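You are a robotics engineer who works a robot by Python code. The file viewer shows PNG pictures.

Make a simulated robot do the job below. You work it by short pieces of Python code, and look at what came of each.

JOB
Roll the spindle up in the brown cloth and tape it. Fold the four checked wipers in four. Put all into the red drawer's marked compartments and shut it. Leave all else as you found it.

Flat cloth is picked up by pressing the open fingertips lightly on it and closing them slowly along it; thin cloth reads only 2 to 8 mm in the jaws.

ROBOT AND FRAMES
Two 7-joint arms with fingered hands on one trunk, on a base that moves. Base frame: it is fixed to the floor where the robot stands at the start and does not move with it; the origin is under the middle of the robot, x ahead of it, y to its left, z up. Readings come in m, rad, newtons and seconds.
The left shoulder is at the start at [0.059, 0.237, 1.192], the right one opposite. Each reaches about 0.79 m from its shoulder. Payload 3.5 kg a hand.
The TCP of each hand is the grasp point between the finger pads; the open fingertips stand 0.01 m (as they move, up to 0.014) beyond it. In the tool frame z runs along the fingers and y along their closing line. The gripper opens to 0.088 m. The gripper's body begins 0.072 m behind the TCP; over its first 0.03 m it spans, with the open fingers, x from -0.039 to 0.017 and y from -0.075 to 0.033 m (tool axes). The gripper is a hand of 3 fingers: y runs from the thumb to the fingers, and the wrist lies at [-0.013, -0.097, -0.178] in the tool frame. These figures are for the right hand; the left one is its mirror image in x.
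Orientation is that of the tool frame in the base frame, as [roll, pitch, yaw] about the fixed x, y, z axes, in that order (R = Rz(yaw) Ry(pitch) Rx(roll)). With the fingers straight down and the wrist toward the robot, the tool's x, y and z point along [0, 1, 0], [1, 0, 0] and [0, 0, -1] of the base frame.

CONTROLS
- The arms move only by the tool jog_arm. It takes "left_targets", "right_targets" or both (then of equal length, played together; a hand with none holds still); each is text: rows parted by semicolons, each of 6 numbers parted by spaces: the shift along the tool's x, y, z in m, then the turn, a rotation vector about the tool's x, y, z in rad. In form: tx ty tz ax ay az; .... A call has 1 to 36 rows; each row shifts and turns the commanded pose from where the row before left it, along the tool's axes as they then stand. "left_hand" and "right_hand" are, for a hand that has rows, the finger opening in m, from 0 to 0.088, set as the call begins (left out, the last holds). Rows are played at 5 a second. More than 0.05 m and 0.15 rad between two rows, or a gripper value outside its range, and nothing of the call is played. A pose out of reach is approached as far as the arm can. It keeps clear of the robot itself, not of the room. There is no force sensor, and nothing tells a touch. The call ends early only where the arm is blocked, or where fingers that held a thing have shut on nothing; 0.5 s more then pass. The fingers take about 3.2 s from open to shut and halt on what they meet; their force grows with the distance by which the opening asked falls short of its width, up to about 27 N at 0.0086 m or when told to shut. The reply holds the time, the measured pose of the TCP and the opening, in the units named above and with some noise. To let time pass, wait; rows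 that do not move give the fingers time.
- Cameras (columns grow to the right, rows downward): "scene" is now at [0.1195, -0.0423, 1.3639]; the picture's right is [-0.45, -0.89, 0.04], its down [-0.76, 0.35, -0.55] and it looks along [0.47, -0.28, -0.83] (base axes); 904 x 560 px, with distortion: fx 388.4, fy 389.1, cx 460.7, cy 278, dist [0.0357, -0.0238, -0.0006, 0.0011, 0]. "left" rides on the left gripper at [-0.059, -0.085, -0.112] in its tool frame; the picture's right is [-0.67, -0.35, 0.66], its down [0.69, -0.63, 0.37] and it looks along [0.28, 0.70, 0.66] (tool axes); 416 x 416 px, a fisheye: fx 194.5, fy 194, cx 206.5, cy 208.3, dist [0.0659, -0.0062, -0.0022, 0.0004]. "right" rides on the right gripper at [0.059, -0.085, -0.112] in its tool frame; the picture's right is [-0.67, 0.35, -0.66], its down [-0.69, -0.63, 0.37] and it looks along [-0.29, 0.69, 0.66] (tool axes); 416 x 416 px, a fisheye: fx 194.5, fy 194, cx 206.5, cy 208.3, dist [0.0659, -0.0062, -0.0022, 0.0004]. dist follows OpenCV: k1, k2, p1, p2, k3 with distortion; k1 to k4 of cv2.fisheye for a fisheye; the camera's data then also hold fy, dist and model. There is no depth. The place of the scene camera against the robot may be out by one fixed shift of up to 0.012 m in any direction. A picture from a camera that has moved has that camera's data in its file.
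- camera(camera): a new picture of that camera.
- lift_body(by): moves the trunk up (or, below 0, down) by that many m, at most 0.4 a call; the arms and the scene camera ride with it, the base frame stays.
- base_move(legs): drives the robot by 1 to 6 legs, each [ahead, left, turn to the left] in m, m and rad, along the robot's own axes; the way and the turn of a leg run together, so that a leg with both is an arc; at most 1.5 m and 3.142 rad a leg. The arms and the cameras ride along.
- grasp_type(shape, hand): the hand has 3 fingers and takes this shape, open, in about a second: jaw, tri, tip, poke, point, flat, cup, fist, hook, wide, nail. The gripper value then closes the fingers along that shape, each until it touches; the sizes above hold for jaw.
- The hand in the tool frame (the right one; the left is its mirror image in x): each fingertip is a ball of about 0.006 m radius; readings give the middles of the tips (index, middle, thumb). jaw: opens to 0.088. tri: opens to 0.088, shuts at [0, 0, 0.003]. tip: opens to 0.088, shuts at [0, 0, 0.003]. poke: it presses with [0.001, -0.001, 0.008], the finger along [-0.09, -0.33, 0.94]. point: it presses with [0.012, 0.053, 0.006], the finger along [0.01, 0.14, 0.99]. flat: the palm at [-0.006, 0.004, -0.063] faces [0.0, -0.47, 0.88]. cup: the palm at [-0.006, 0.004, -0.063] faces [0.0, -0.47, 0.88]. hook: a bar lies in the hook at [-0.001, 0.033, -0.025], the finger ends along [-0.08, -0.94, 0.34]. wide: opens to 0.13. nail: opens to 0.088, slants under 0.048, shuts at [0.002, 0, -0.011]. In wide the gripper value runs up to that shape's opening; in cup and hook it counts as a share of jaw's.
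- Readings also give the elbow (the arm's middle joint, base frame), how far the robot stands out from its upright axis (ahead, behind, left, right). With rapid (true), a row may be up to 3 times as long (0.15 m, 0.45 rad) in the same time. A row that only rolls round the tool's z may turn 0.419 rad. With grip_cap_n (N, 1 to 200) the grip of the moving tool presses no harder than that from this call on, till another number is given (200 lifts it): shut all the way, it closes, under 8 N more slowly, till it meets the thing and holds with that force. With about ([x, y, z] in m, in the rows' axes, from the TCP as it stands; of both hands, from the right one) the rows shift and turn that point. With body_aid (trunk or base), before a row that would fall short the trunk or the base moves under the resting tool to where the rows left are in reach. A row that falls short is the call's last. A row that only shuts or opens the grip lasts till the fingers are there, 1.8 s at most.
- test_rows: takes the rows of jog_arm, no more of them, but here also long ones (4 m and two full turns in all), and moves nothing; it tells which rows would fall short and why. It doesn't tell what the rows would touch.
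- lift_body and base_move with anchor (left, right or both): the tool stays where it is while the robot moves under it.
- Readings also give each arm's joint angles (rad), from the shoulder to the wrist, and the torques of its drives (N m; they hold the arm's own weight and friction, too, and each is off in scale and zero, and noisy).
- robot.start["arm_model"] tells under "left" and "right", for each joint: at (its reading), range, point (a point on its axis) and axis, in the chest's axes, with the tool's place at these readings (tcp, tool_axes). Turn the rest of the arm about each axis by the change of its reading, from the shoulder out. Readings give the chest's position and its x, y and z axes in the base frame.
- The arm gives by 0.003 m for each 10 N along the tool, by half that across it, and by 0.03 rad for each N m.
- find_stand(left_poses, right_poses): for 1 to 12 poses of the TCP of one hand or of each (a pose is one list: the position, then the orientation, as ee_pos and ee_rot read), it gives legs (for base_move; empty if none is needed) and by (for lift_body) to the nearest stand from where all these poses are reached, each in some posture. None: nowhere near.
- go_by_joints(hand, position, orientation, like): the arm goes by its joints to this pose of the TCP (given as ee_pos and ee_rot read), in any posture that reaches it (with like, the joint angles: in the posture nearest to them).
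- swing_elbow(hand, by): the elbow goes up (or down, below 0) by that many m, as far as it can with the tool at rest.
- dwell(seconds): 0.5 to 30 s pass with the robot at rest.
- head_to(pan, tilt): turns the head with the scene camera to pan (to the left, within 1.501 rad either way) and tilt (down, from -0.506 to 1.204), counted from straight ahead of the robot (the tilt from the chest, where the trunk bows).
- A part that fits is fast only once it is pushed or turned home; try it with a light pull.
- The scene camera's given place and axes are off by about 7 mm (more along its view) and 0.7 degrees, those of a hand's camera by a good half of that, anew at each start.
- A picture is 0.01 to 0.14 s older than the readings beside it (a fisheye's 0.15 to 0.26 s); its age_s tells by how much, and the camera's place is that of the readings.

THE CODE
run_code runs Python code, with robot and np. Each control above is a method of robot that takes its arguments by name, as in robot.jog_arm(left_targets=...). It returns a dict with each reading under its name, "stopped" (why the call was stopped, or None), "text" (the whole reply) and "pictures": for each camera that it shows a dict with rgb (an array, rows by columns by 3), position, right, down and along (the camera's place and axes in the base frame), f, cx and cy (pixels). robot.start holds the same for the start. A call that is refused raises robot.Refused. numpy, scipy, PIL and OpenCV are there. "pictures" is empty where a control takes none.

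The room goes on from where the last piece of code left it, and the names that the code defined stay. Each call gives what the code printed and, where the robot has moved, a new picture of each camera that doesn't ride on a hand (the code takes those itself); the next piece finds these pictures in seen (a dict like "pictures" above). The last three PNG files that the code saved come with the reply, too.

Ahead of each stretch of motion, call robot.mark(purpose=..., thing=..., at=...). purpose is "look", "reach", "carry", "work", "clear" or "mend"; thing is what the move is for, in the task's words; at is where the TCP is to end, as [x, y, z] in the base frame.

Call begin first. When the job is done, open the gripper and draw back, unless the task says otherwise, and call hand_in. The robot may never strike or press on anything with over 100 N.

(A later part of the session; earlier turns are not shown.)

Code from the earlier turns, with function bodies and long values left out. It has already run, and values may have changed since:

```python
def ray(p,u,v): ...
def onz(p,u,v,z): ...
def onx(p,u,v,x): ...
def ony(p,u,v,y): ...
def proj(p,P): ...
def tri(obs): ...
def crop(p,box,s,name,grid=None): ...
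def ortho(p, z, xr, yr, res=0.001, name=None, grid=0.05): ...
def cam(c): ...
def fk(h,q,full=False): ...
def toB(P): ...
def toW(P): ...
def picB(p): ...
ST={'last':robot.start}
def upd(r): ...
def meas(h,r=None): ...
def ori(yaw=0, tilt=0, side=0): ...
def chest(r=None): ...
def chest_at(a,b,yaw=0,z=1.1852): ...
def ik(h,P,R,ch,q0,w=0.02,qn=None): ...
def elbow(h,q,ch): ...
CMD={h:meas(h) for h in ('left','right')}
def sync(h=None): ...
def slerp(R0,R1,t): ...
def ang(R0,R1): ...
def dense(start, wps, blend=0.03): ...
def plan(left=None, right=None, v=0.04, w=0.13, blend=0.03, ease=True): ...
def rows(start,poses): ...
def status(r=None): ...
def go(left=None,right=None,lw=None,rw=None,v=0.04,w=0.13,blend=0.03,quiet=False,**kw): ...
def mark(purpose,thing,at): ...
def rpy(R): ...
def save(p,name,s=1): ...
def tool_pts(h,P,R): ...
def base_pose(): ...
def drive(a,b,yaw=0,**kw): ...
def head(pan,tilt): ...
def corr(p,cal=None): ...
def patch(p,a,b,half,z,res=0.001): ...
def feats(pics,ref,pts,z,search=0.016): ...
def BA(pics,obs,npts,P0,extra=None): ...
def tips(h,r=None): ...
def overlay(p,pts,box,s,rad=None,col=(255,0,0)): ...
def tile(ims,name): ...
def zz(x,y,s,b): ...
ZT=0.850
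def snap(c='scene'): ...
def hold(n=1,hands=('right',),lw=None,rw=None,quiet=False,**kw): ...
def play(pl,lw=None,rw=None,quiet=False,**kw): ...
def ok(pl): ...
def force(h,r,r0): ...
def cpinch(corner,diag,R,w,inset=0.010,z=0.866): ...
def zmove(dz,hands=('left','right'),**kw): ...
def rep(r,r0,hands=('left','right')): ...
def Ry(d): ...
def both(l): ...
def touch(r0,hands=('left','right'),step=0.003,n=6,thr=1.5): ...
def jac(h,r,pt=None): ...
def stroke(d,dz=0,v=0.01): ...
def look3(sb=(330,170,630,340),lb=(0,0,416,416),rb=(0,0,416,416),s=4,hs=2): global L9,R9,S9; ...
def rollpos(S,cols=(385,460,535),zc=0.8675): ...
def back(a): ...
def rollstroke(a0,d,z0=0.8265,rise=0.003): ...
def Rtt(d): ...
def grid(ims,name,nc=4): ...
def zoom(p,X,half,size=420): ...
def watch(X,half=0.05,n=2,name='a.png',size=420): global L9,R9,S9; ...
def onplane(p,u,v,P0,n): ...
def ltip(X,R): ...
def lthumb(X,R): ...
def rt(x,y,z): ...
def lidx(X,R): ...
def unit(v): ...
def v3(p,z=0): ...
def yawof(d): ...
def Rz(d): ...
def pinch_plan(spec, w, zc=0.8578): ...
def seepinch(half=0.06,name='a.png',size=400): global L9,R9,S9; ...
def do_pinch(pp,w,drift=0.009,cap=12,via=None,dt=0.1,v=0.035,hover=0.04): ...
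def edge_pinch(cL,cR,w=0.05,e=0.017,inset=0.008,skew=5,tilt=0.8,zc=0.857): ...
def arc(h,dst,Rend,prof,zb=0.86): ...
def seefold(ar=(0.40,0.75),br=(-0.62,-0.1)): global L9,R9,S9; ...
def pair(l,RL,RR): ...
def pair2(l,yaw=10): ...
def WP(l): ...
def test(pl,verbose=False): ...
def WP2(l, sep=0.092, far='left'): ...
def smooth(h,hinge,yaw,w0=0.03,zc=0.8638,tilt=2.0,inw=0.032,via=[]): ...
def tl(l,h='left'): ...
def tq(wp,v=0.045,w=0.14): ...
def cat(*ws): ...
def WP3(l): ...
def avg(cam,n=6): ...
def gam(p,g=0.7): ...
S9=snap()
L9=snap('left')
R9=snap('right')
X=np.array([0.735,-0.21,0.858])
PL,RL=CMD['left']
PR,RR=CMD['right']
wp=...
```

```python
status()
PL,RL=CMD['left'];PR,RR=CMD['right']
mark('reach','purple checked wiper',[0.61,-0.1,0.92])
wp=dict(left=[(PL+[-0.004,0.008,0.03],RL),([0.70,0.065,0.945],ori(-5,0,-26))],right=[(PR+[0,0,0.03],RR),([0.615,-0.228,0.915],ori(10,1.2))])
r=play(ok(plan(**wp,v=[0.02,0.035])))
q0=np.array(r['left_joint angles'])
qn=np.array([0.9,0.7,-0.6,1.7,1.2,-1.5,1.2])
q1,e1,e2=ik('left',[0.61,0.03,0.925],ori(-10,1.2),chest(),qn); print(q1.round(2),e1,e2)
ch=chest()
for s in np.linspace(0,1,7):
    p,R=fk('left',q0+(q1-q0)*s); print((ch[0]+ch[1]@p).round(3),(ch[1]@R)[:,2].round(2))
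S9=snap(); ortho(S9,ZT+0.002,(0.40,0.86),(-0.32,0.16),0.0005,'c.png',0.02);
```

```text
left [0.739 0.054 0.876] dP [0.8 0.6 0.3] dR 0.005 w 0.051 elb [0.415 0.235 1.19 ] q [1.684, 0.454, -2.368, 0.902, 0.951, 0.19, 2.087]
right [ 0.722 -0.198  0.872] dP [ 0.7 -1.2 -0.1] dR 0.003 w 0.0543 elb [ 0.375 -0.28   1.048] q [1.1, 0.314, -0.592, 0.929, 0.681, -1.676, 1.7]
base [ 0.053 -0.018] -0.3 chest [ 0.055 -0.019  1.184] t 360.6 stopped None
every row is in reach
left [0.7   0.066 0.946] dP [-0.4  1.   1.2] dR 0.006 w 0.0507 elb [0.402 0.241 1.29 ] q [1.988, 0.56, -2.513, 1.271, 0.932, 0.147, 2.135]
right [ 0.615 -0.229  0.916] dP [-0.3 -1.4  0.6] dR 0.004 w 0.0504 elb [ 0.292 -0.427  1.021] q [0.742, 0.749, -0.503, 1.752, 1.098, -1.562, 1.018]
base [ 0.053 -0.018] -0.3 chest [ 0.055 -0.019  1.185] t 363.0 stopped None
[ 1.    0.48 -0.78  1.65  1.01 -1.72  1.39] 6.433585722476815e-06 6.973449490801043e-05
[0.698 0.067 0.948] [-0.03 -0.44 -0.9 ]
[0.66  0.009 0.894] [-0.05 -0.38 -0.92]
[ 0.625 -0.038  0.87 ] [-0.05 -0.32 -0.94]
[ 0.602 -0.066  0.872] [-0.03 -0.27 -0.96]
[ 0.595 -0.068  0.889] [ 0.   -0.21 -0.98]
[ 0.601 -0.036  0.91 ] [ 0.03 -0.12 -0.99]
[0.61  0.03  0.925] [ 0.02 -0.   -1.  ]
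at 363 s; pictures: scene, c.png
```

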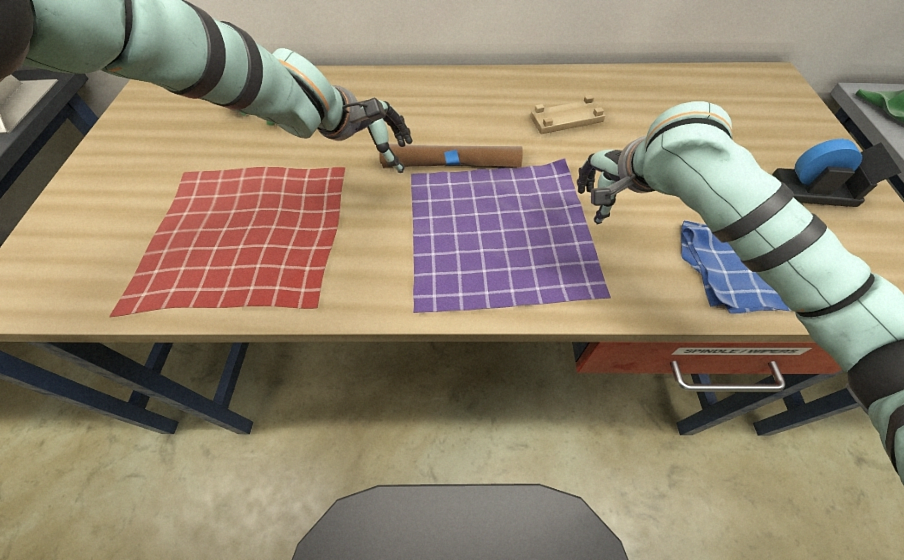

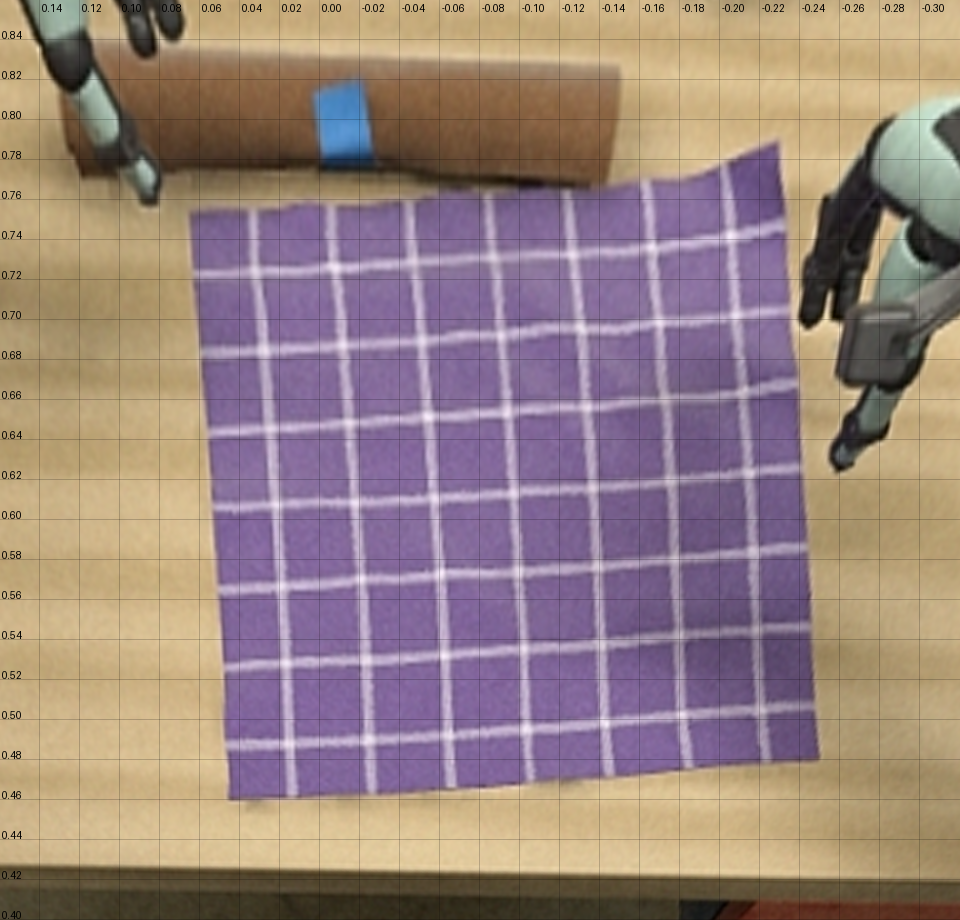

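```python
r=upd(robot.swing_elbow(hand='left',by=-0.22)); print(r['stopped']); status()
pp=pinch_plan({'left':((0.6065,0.031),-6,1.2),'right':((0.6235,-0.218),13,1.2)},0.05,0.8578)
wp={h:[(P+[0,0,0.04],R),(P,R),(P+[0,0,0.16],R)] for h,(P,R,_,_) in pp.items()}
bL,bR=0.031,-0.219
def WP4(l,y=10):
    return dict(left=[([a,bL,z],ori(-y,t)) for a,z,t in l],right=[([a,bR,z],ori(y,t)) for a,z,t in l])
print(tq(cat(wp,WP4([(0.365,1.02,-24),(0.385,0.91,-26),(0.44,0.872,-26),(0.61,0.868,-16)]))))
```

```text
None
left [0.7   0.067 0.945] dP [-0.3  1.5  0.3] dR 0.002 w 0.0507 elb [0.402 0.253 1.284] q [1.95, 0.597, -2.431, 1.264, 0.471, 0.106, 2.548]
right [ 0.615 -0.229  0.916] dP [-0.1 -1.4  0.6] dR 0.004 w 0.0504 elb [ 0.292 -0.427  1.022] q [0.74, 0.747, -0.503, 1.747, 1.096, -1.559, 1.016]
base [ 0.053 -0.018] -0.3 chest [ 0.055 -0.019  1.186] t 363.9 stopped None
(21, 'OK')
at 364 s; pictures: scene
```

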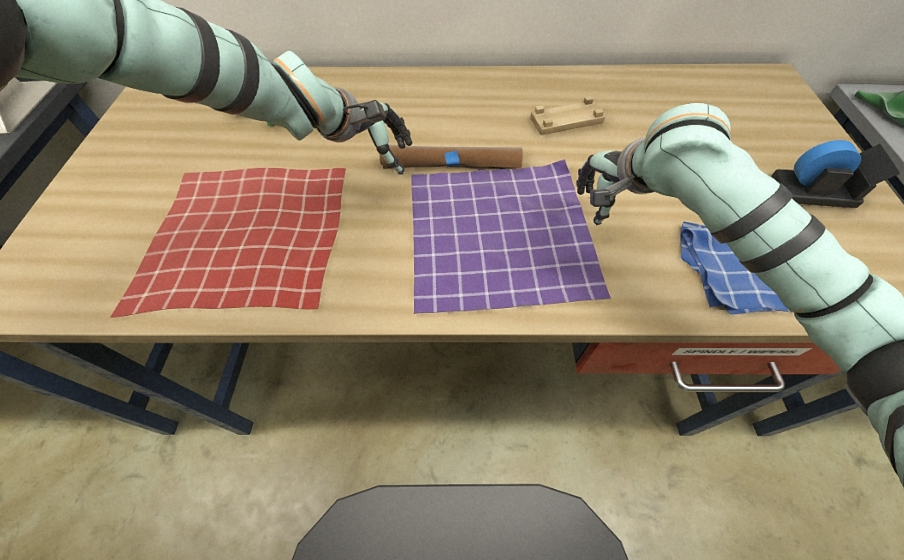

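```python
def gbj(h,P,R,qn=(0.9,0.7,-0.6,1.7,1.2,-1.5,1.2),show=True):
    q0=np.array(ST['last'][h+'_joint angles']); ch=chest()
    q1,e1,e2=ik(h,P,R,ch,np.array(qn))
    if show:
        for s in np.linspace(0,1,7):
            p,Rr=fk(h,q0+(q1-q0)*s); print((ch[0]+ch[1]@p).round(3),end=' ')
    r=upd(robot.go_by_joints(hand=h,position=[float(x) for x in toW(P)],orientation=rpy(R),like=[float(x) for x in q1]))
    CMD[h]=(np.array(P,float),R); print(r['stopped']); status(); return r
gbj('left',np.array([0.607,0.033,0.955]),ori(-6,1.2));
```

```text
[0.698 0.068 0.947] [0.678 0.003 0.916] [ 0.656 -0.042  0.906] [ 0.637 -0.063  0.911] [ 0.624 -0.058  0.925] [ 0.615 -0.026  0.942] [0.607 0.033 0.955] None
left [0.606 0.034 0.954] dP [-0.6  0.8 -0.6] dR 0.004 w 0.0504 elb [0.365 0.292 1.044] q [1.031, 0.487, -0.747, 1.709, 1.091, -1.883, 1.527]
right [ 0.615 -0.23   0.915] dP [ 0.  -1.5  0.2] dR 0.004 w 0.0504 elb [ 0.294 -0.427  1.021] q [0.744, 0.749, -0.501, 1.751, 1.1, -1.564, 1.018]
base [ 0.053 -0.018] -0.3 chest [ 0.055 -0.019  1.184] t 366.4 stopped None
at 366 s; pictures: scene
```

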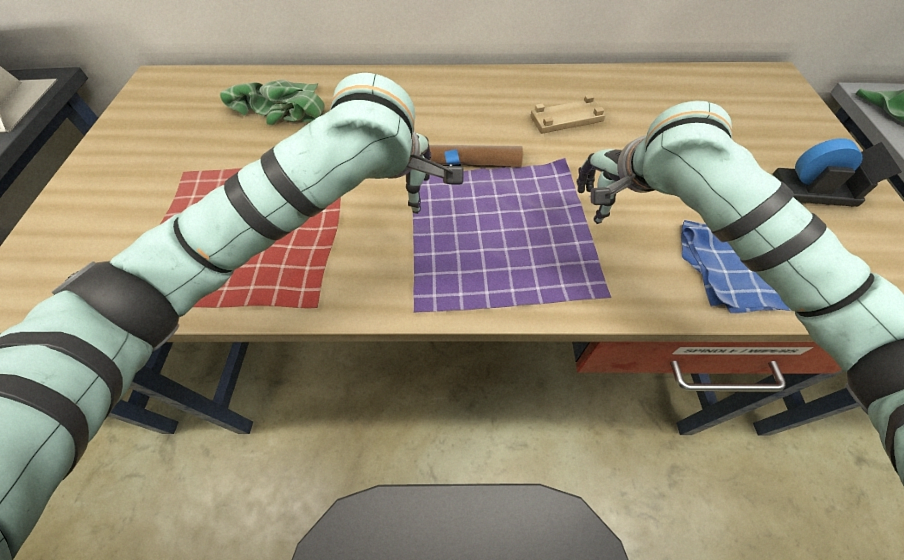

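```python
pp=pinch_plan({'left':((0.6060,0.031),-1,1.2),'right':((0.6232,-0.218),8,1.2)},0.05,0.8578)
mark('reach','purple checked wiper',[0.615,-0.094,0.858])
r=do_pinch(pp,0.05,drift=0.0,hover=0.035)
seepinch()
```

```text
every row is in reach
left cmd 0.8578 meas 0.8603 F [ 0.  -0.3  3.6] dt [-2.    1.04 -0.89 -0.89  0.28 -0.07 -0.07] [0.004 0.003 0.002]
right cmd 0.8578 meas 0.8608 F [ 0.6 -0.3  5.9] dt [-2.96 -0.71 -1.96 -1.4   0.38 -0.33 -0.07] [0.003 0.003 0.003]
left [0.605 0.031 0.861] dP [-0.6  0.   3.4] dR 0.003 w 0.0 elb [0.341 0.283 1.005] q [0.915, 0.424, -0.86, 1.58, 0.805, -1.669, 1.55]
right [ 0.623 -0.218  0.861] dP [-0.4  0.3  3. ] dR 0.005 w 0.0011 elb [ 0.287 -0.408  0.997] q [0.698, 0.663, -0.559, 1.641, 0.911, -1.408, 0.99]
base [ 0.053 -0.018] -0.3 chest [ 0.053 -0.019  1.184] t 374.3 stopped None
left cmd 0.8578 meas 0.8612 F [-0.2 -0.6  6. ] dt [-3.59  1.04 -1.77 -1.25  0.35 -0.16 -0.03] [0.002 0.004 0.003]
right cmd 0.8578 meas 0.8608 F [-0.   0.9  3.8] dt [-2.94  0.93 -1.03 -1.05  0.01 -0.33 -0.04] [0.001 0.003 0.002]
left [[-0.0072, -0.002, 0.0017], [0.0097, 0.0005, 0.0037], [0.0006, -0.0135, 0.0029]]
right [[0.0052, -0.0051, 0.0007], [-0.0077, -0.003, 0.0025], [0.0015, -0.0174, 0.0017]]
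at 374 s; pictures: scene, a.png
```

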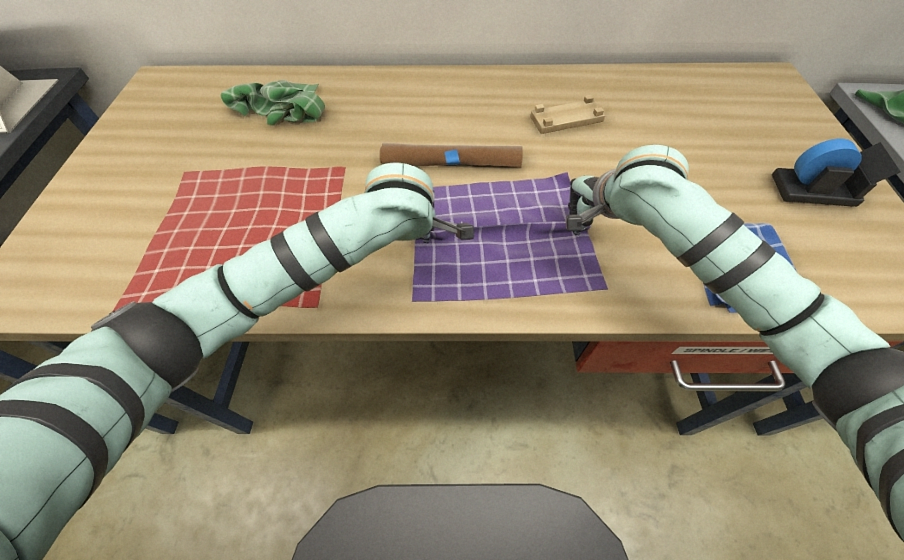

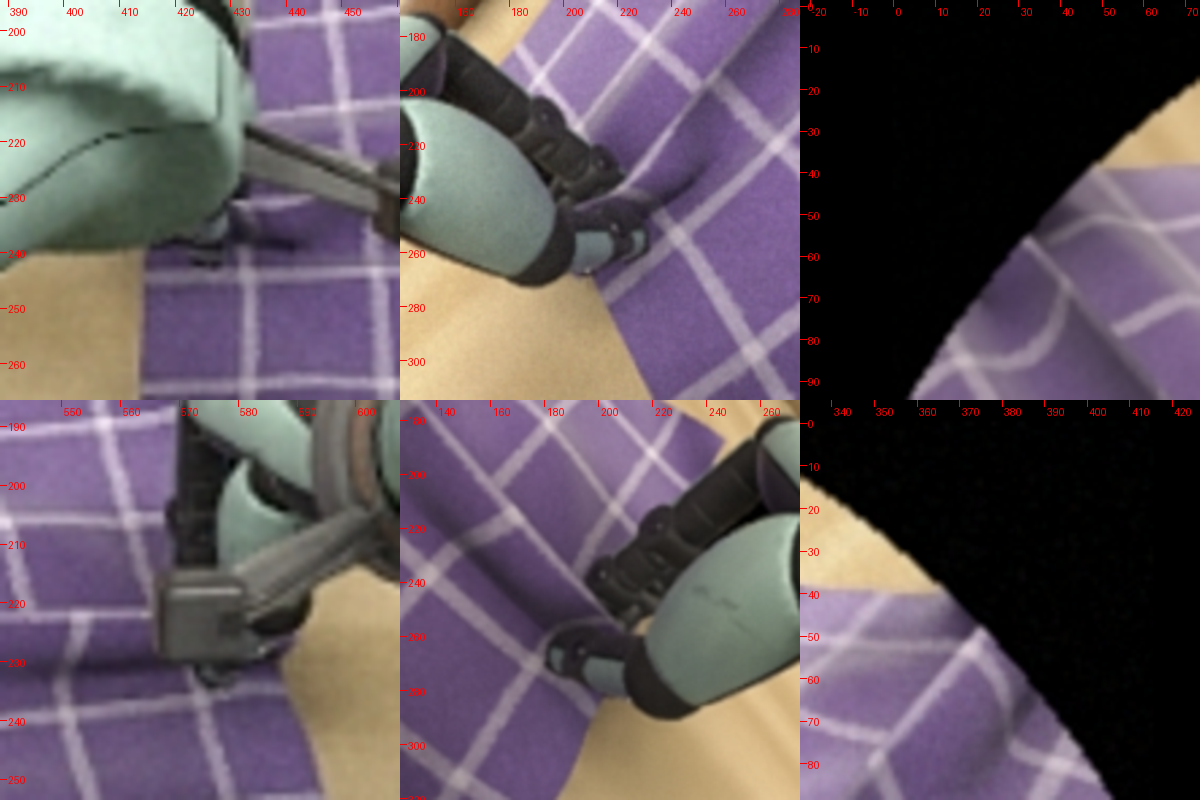

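```python
mark('work','purple checked wiper',[0.385,-0.094,0.92])
bL,bR=0.032,-0.220
wp={h:[(CMD[h][0]+[0,0,0.03],CMD[h][1]),(CMD[h][0]+[-0.02,0,0.14],CMD[h][1])] for h in ('left','right')}
r=play(ok(plan(**cat(wp,WP4([(0.53,1.03,-8),(0.36,1.02,-24),(0.375,0.92,-26)],y=6)),v=[0.015,0.035,0.04,0.04,0.035])))
print(r['left_fingertips'],r['right_fingertips'])
S9=snap();L9=snap('left');R9=snap('right')
tile([overlay(L9,[],(100,116,400,416),2.6),overlay(R9,[],(16,116,316,416),2.6)],'a.png')
crop(S9,(380,280,680,450),4,'b.png',20)
```

```text
every row is in reach
left [0.375 0.032 0.92 ] dP [-0.4  0.3  0.5] dR 0.004 w 0.0 elb [0.358 0.324 1.051] q [1.033, 0.611, -1.011, 2.218, 1.874, -2.363, 2.368]
right [ 0.375 -0.219  0.92 ] dP [-0.1  1.  -0.4] dR 0.006 w 0.0 elb [ 0.256 -0.493  1.071] q [0.7, 1.066, -0.691, 2.388, 1.799, -2.112, 1.859]
base [ 0.053 -0.018] -0.3 chest [ 0.054 -0.019  1.183] t 377.9 stopped None
[[-0.0072, -0.002, 0.0017], [0.0088, -0.0008, 0.0032], [-0.0004, -0.0117, 0.0029]] [[0.0052, -0.0051, 0.0007], [-0.0087, -0.0032, 0.0016], [0.0018, -0.0163, 0.0019]]
at 379 s; pictures: scene, a.png, b.png
```

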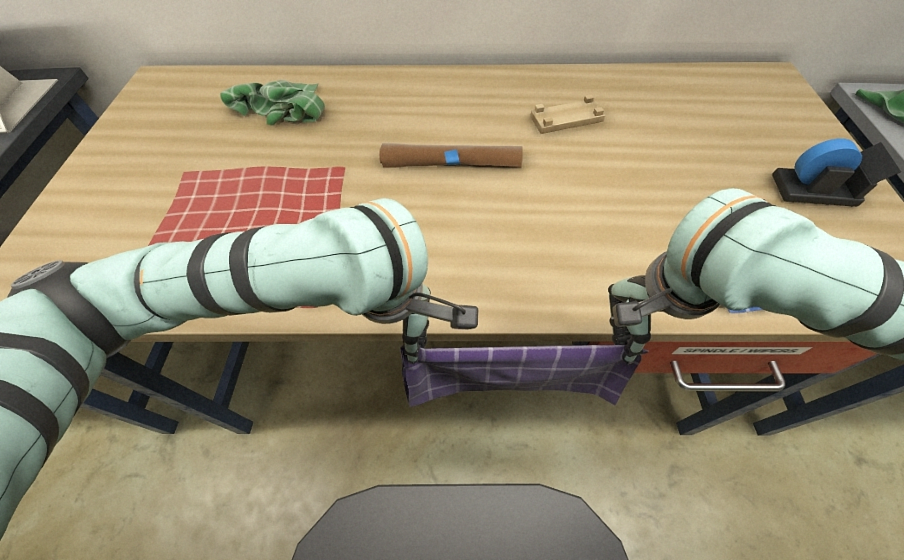

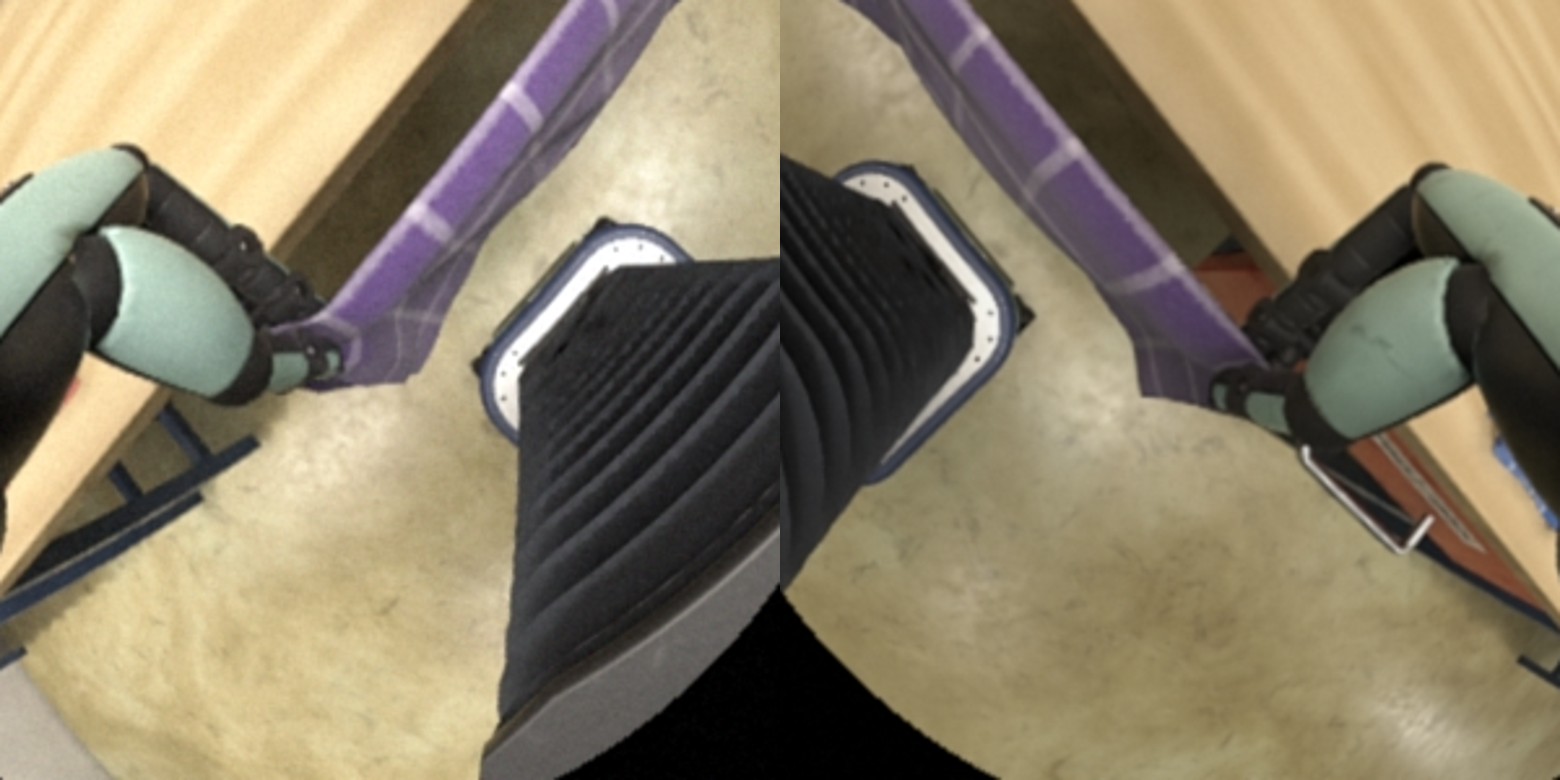

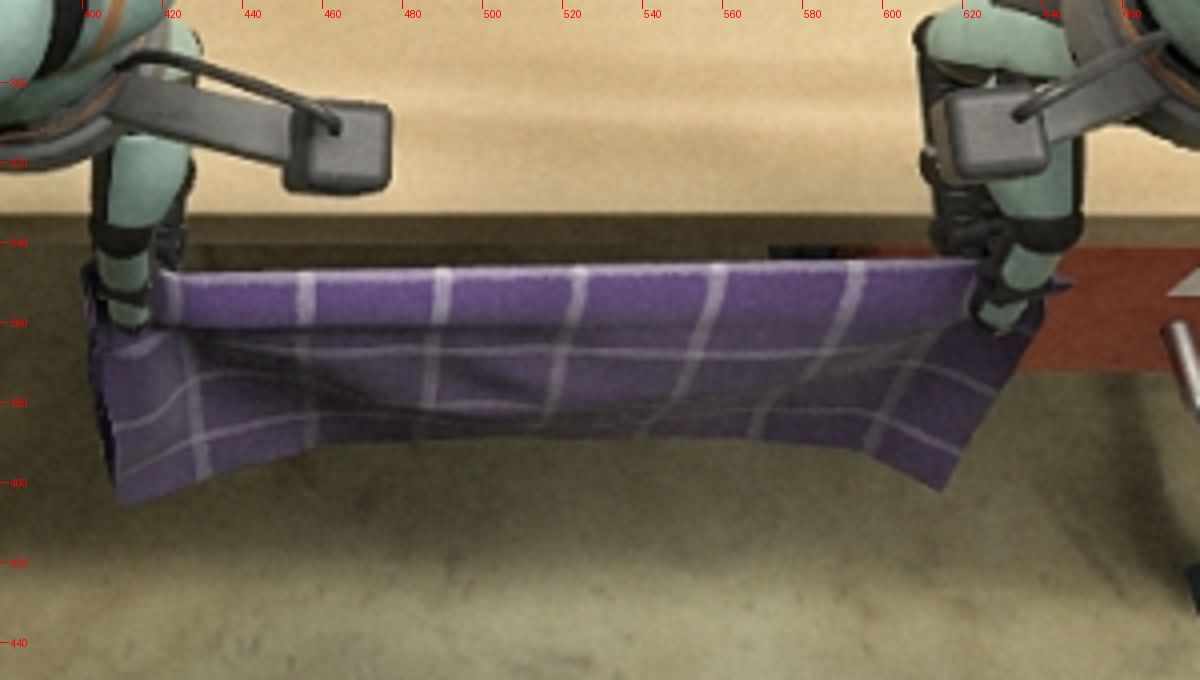

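```python
mark('work','purple checked wiper',[0.60,-0.094,0.867])
r=play(ok(plan(**WP4([(0.405,0.885,-28),(0.445,0.870,-30),(0.60,0.867,-24)],y=6),v=[0.025,0.022,0.025],blend=0.015)))
seefold((0.40,0.68),(-0.32,0.14))
```

```text
every row is in reach
left [0.601 0.032 0.867] dP [ 0.6 -0.5  0.3] dR 0.006 w 0.0 elb [0.372 0.239 1.04 ] q [1.077, 0.311, -0.717, 1.204, 1.33, -1.922, 1.318]
right [ 0.601 -0.22   0.867] dP [ 0.7  0.3 -0.3] dR 0.006 w 0.0 elb [ 0.339 -0.381  1.039] q [0.929, 0.627, -0.627, 1.368, 1.445, -1.878, 1.108]
base [ 0.053 -0.018] -0.3 chest [ 0.055 -0.019  1.185] t 381.8 stopped None
at 382 s; pictures: scene, b.png, c.png
```

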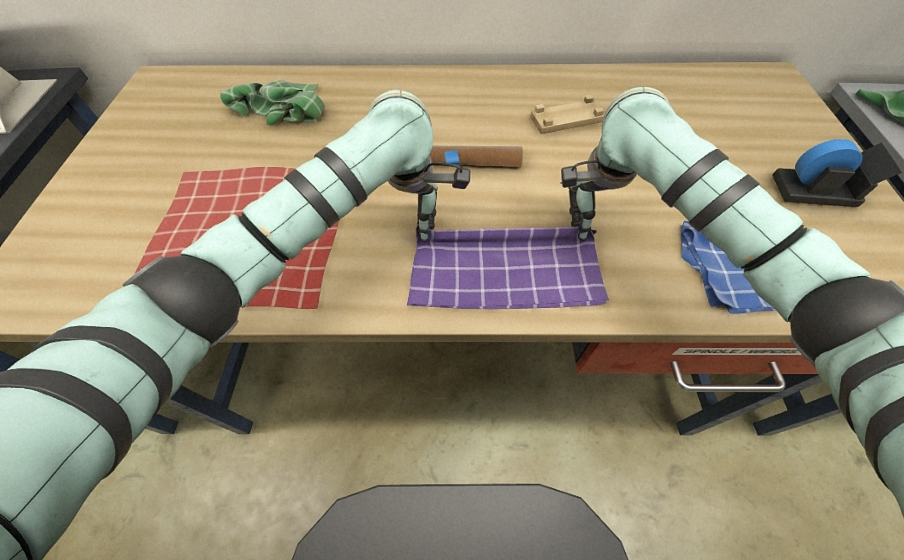

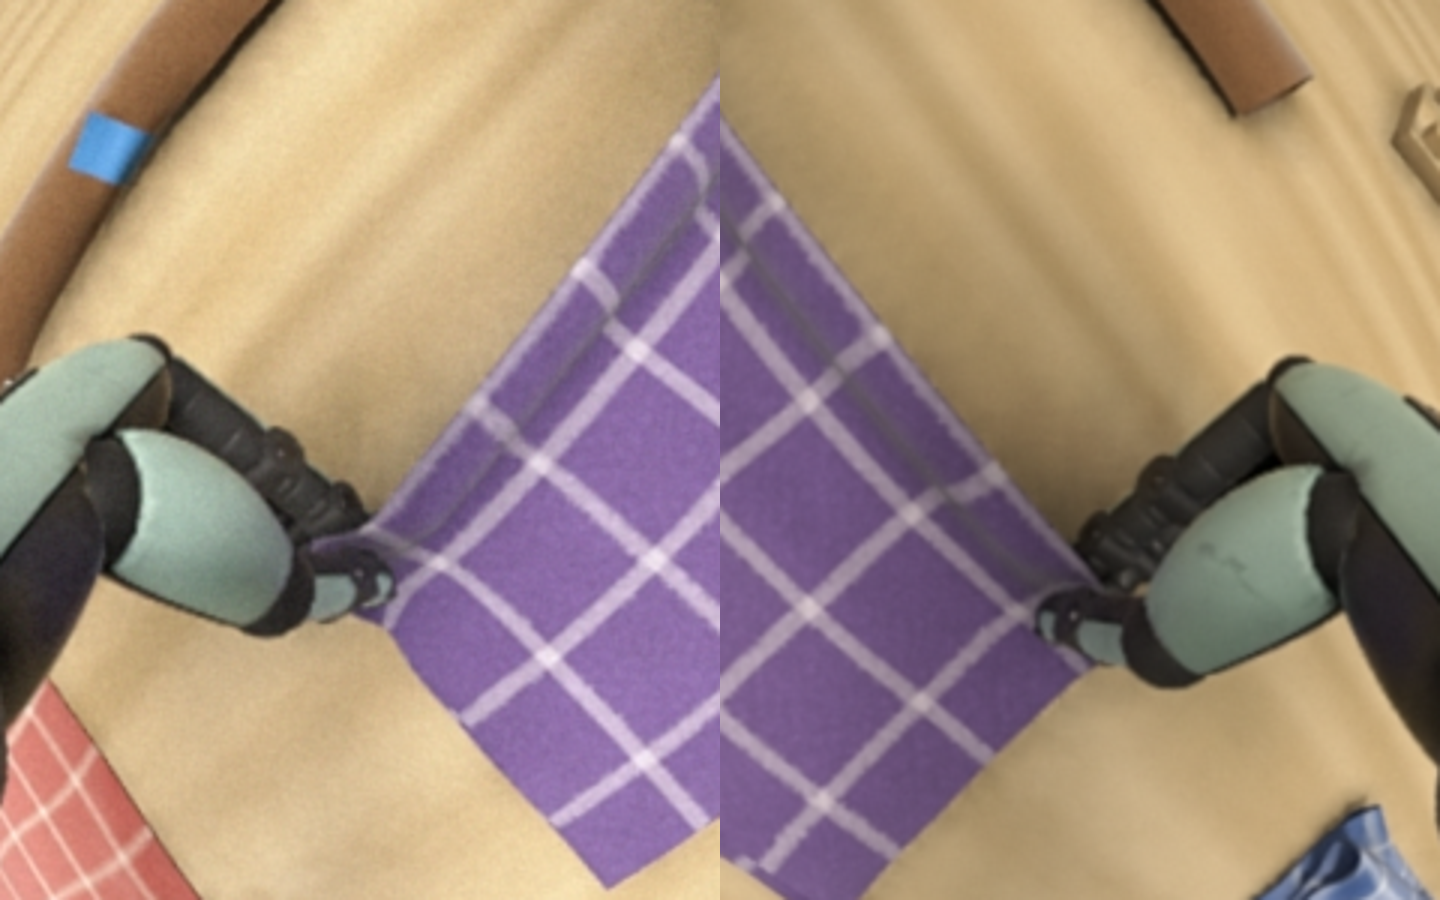

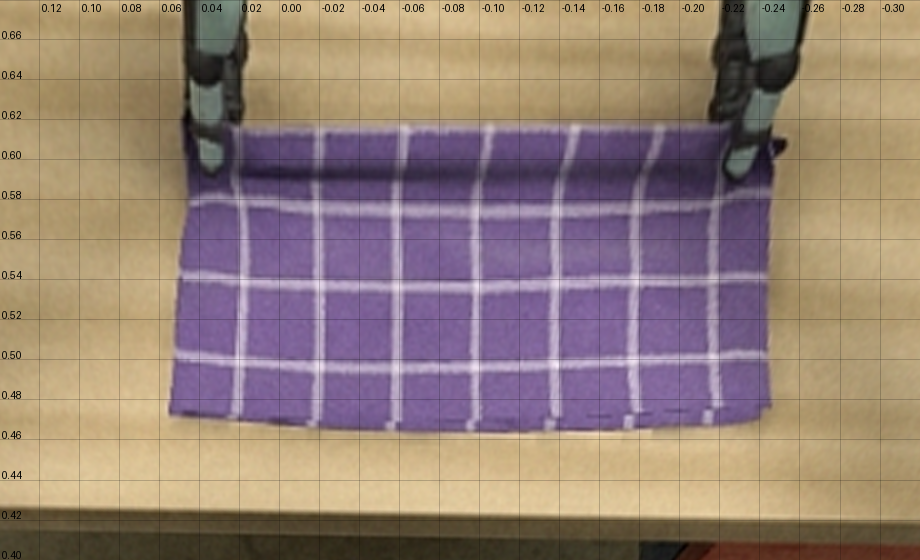

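```python
def release1(w=0.03):
    pl={h:[(CMD[h][0]+[0.005*i,0,0.0008*i],CMD[h][1]) for i in range(1,7)] for h in ('left','right')}
    play(pl,lw=w,rw=w,quiet=True)
mark('clear','purple checked wiper',[0.56,-0.094,0.94])
release1()
r=play(ok(plan(left=[(CMD['left'][0]+[0.004,0.002,0.035],CMD['left'][1]),([0.61,0.02,0.945],ori(-45,-5))],right=[(CMD['right'][0]+[0.004,-0.002,0.035],CMD['right'][1]),([0.55,-0.23,0.945],ori(45,-5))],v=[0.02,0.035])),lw=0.05,rw=0.05)
seefold((0.40,0.68),(-0.32,0.14))
```

```text
every row is in reach
left [0.61  0.019 0.946] dP [ 0.3 -0.5  0.7] dR 0.005 w 0.0487 elb [0.367 0.28  1.042] q [1.033, 0.433, -0.599, 1.485, 1.382, -1.681, 0.588]
right [ 0.551 -0.23   0.945] dP [0.7 0.4 0.1] dR 0.003 w 0.0498 elb [ 0.278 -0.449  1.03 ] q [0.698, 0.82, -0.358, 1.845, 1.625, -1.719, 0.452]
base [ 0.053 -0.018] -0.3 chest [ 0.055 -0.019  1.185] t 385.9 stopped None
at 386 s; pictures: scene, b.png, c.png
```

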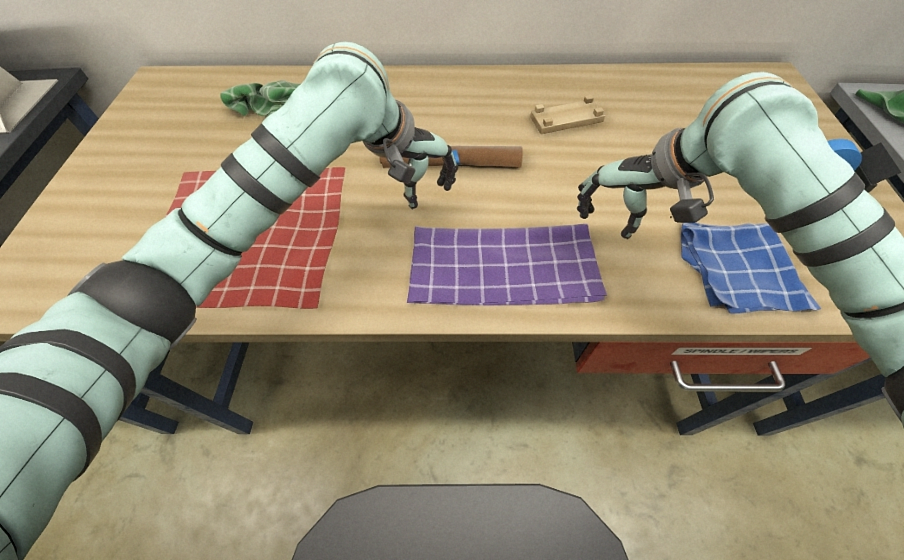

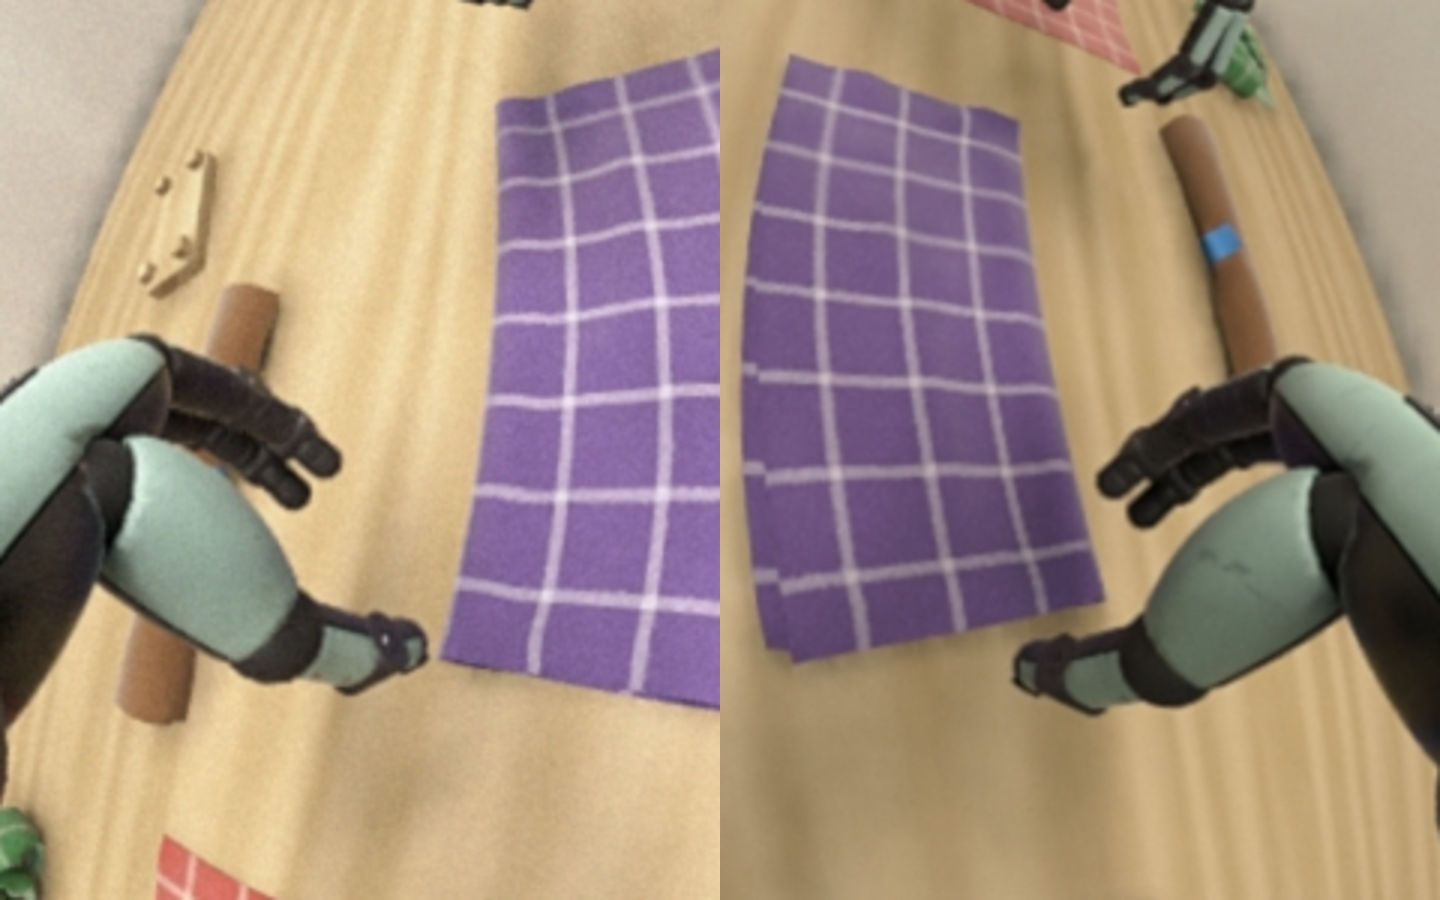

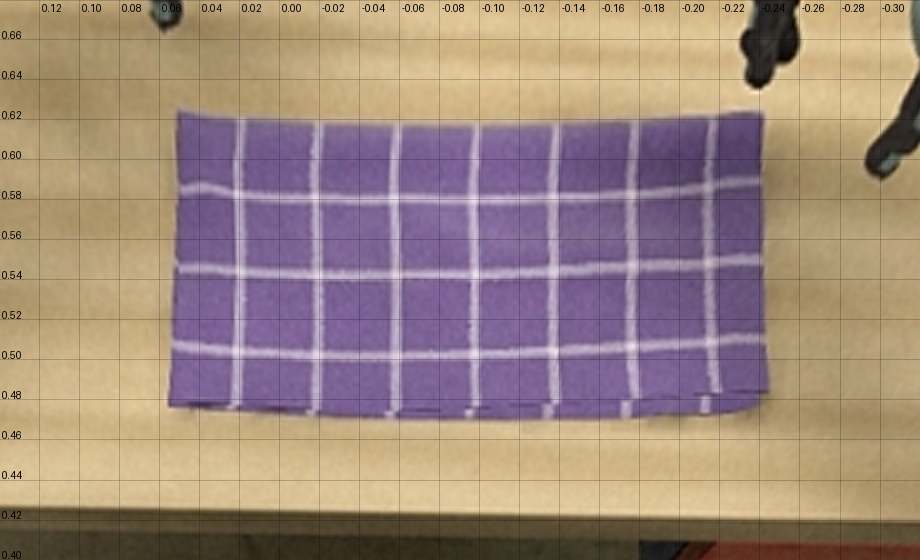

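```python
pp=pinch_plan({'left':((0.595,-0.0972),-88,1.2),'right':((0.498,-0.0968),88,1.2)},0.05,0.859)
mark('reach','purple checked wiper',[0.546,-0.097,0.859])
r=do_pinch(pp,0.05,drift=0.0,via={'left':[([0.60,-0.04,0.93],ori(-68,0))],'right':[([0.50,-0.16,0.93],ori(68,0))]},hover=0.04)
def held(r,h): 
    f=np.array(r[h+'_fingertips']); return f[:2,1].mean()-f[2,1]
print([round(held(r,h),4) for h in ('left','right')])
if min(held(r,h) for h in ('left','right'))>0.007:
    mark('work','purple checked wiper',[0.546,-0.097,1.012])
    PL,RL=CMD['left']; PR,RR=CMD['right']
    r=play(ok(plan(left=[(PL+[0.0005,0,0.03],RL),(PL+[0.001,0,0.153],ori(-88,-6))],right=[(PR+[-0.0005,0,0.03],RR),(PR+[-0.001,0,0.153],ori(88,6))],v=[0.015,0.03])))
    print([round(held(r,h),4) for h in ('left','right')])
S9=snap();L9=snap('left');R9=snap('right')
tile([overlay(L9,[],(60,40,416,396),2.2),overlay(R9,[],(0,40,356,396),2.2)],'b.png')
crop(S9,(410,170,630,340),5,'a.png',10)
```

```text
every row is in reach
left cmd 0.8590 meas 0.8607 F [ 0.9 -0.4  0.9] dt [-0.25 -0.32 -0.32 -0.52  0.   -0.2  -0.01] [0.003 0.003 0.001]
right cmd 0.8590 meas 0.8617 F [0.5 0.2 6.2] dt [-2.18  0.43 -1.64 -1.88 -0.35 -0.59 -0.12] [0.003 0.004 0.003]
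left [ 0.594 -0.098  0.862] dP [-1.  -0.8  3.4] dR 0.005 w 0.0 elb [0.368 0.175 1.037] q [1.112, 0.091, -0.588, 0.885, 1.583, -1.436, -0.513]
right [ 0.497 -0.097  0.862] dP [-0.6 -0.4  3.4] dR 0.004 w 0.0 elb [ 0.284 -0.372  0.971] q [0.665, 0.515, -0.508, 1.695, 1.731, -1.667, -0.272]
base [ 0.053 -0.018] -0.3 chest [ 0.052 -0.019  1.184] t 393.6 stopped None
left cmd 0.8590 meas 0.8624 F [-1.6  0.9  5.5] dt [-2.05  0.47 -1.01 -1.56 -0.5  -0.19 -0.17] [0.004 0.003 0.003]
right cmd 0.8590 meas 0.8624 F [-0.3 -3.   8. ] dt [-3.03 -1.44 -2.01 -1.76 -0.26 -0.26 -0.09] [0.002 0.005 0.004]
left [[-0.0053, 0.0027, 0.0038], [0.0093, 0.0032, 0.0029], [-0.0004, -0.0111, 0.0029]]
right [[0.0041, -0.002, 0.0024], [-0.0066, -0.0007, 0.0046], [0.0003, -0.0152, 0.0035]]
[np.float64(0.014), np.float64(0.0138)]
every row is in reach
left [ 0.595 -0.097  1.013] dP [-1.   0.3  0.7] dR 0.003 w 0.0 elb [0.402 0.173 1.119] q [1.384, 0.173, -0.604, 1.016, 1.794, -1.806, -0.077]
right [ 0.497 -0.098  1.011] dP [ 0.3 -0.7 -0.9] dR 0.002 w 0.0 elb [ 0.332 -0.398  1.043] q [0.904, 0.674, -0.449, 1.854, 2.051, -1.772, 0.04]
base [ 0.053 -0.018] -0.3 chest [ 0.055 -0.02   1.184] t 396.3 stopped None
[np.float64(0.0133), np.float64(0.0144)]
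at 397 s; pictures: scene, b.png, a.png
```

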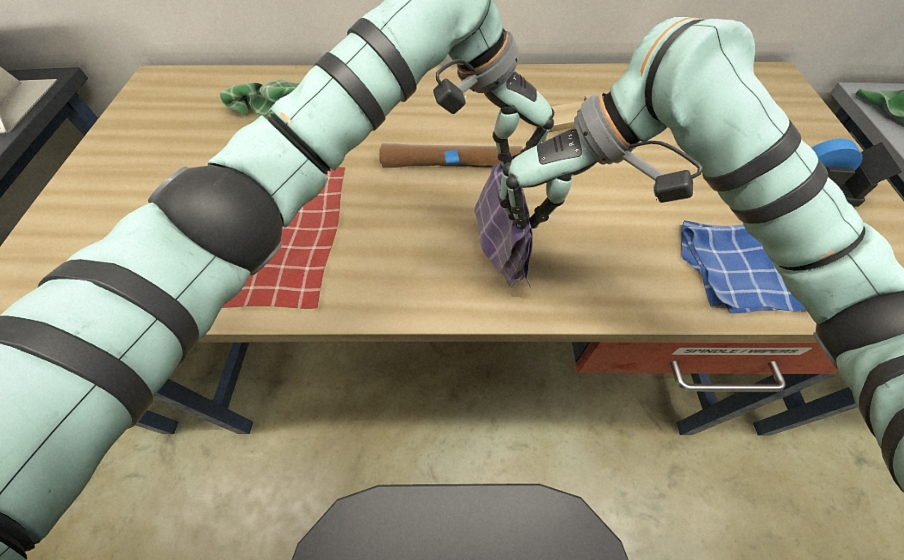

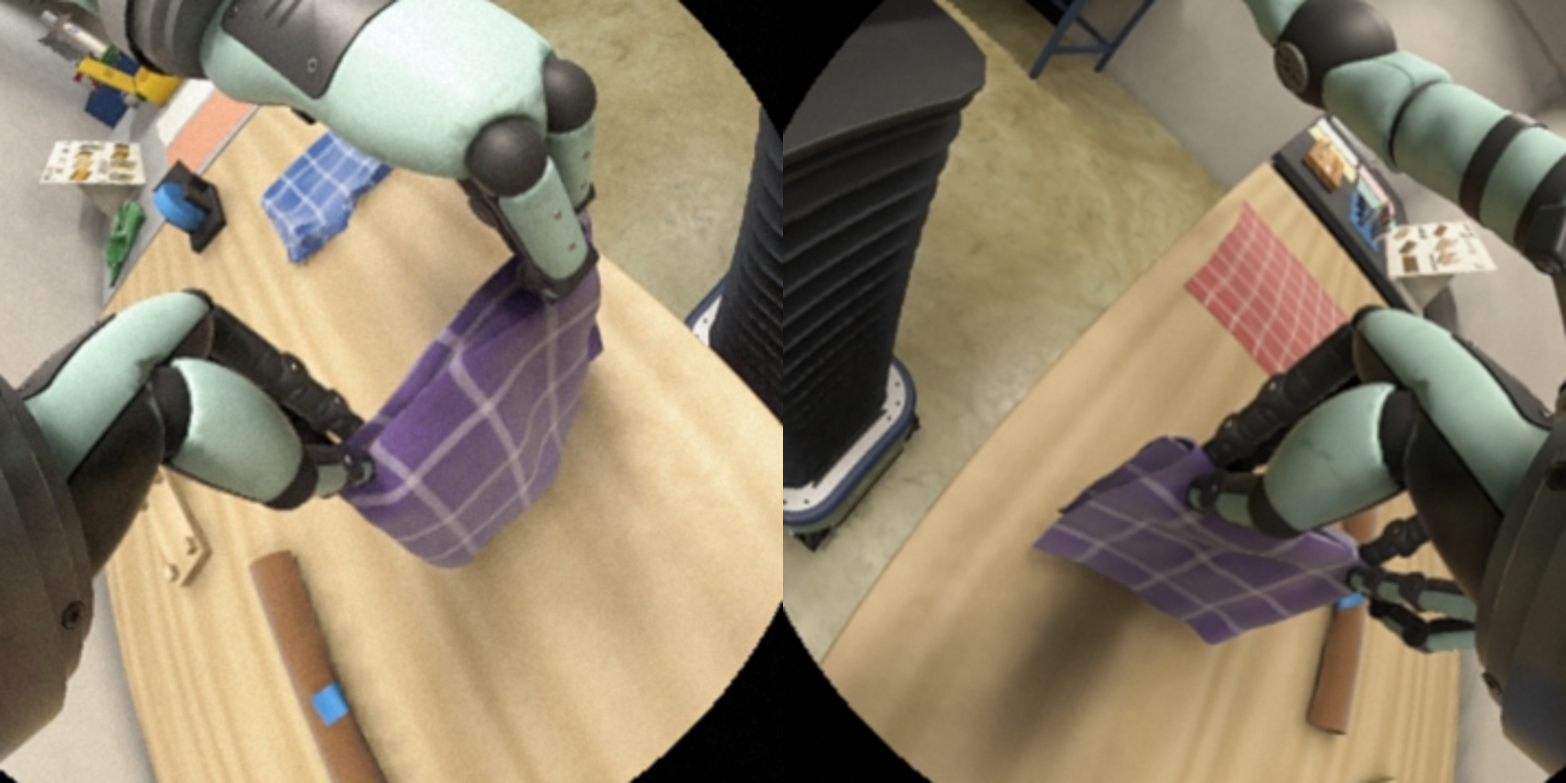

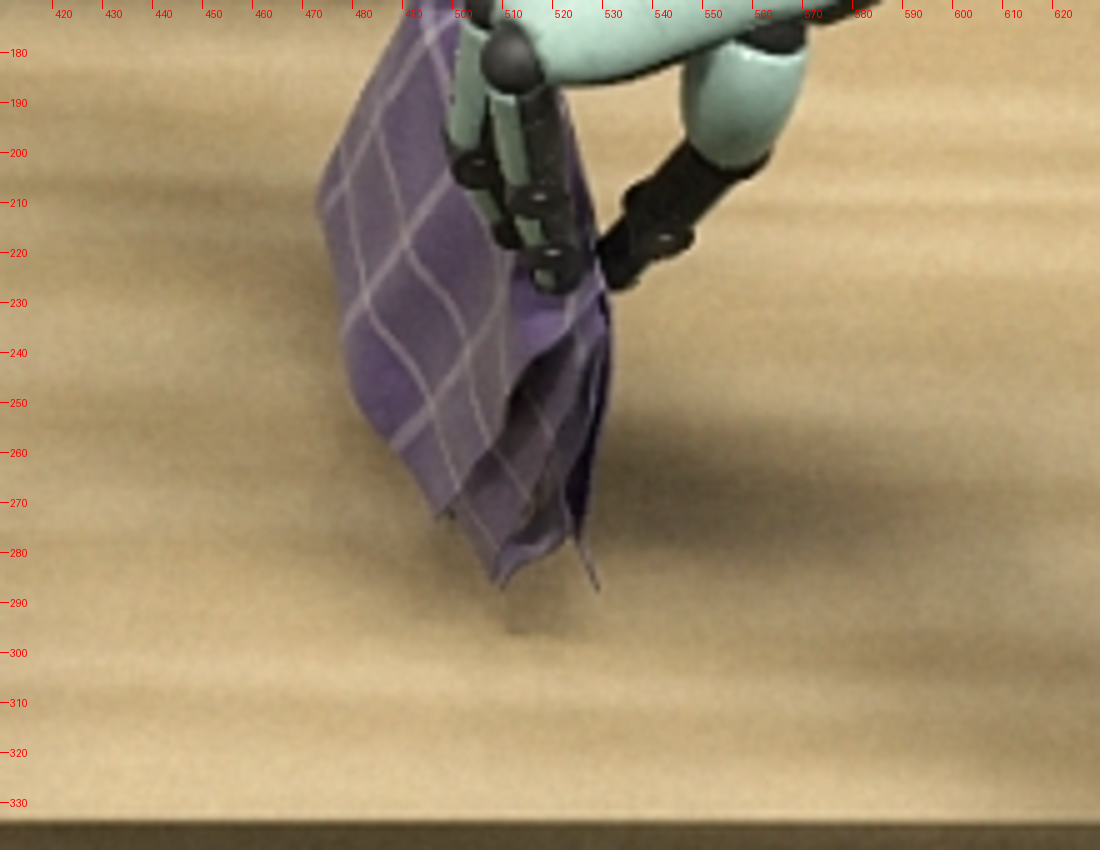

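```python
tip=tri([(S9,529,287.5),(R9,114.1,288.2)]); print(tip)
zc=CMD['right'][0][2]-(tip[0][2]-0.85); print(zc)
def WP2(l,sep=0.099,far='left'):
    wp=dict(left=[],right=[]); s=1 if far=='left' else -1
    for a,b,z,t in l:
        wp['left'].append(([a+s*sep/2,b,z],ori(-88,-t))); wp['right'].append(([a-s*sep/2,b,z],ori(88,t)))
    return wp
path=[(0.543,-0.10,zc+0.001,13),(0.54,-0.165,zc-0.010,16),(0.54,-0.225,0.952,17),(0.54,-0.278,0.92,18),(0.54,-0.315,0.89,19),(0.54,-0.338,0.871,20)]
mark('work','purple checked wiper',[0.54,-0.338,0.871])
r=play(ok(plan(**WP2(path),v=0.024,blend=0.02)))
S9=snap();L9=snap('left');R9=snap('right')
tile([overlay(L9,[],(60,40,416,396),2.2),overlay(R9,[],(0,40,356,396),2.2)],'b.png')
ortho(S9,ZT+0.006,(0.42,0.68),(-0.44,-0.12),0.0004,'c.png',0.02);
```

```text
(array([ 0.483, -0.124,  0.879]), [0.0001, 0.0001])
0.9825538232220705
left hand would fall short: row 5, 6, 7, 8, 9, 10, 11, 12, 13, 14 (row 5: the arm is stretched; short by 0.011 m and 0.0 rad; no clear posture reaches the last pose from here; it does with the base 0.141 m ahead and -0.141 to the left and the trunk moved by -0.15; with body_aid the robot looks for a place from which the rows are in reach)
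Traceback (most recent call last):
  File "code143", line 11, in <module>
    r=play(ok(plan(**WP2(path),v=0.024,blend=0.02)))
           ~~^^^^^^^^^^^^^^^^^^^^^^^^^^^^^^^^^^^^^^
  File "code19", line 19, in ok
    if 'every row is in reach' not in r['text']: raise RuntimeError('not in reach')
                                                 ^^^^^^^^^^^^^^^^^^^^^^^^^^^^^^^^^^
RuntimeError: not in reach
at 397 s; pictures: scene
```

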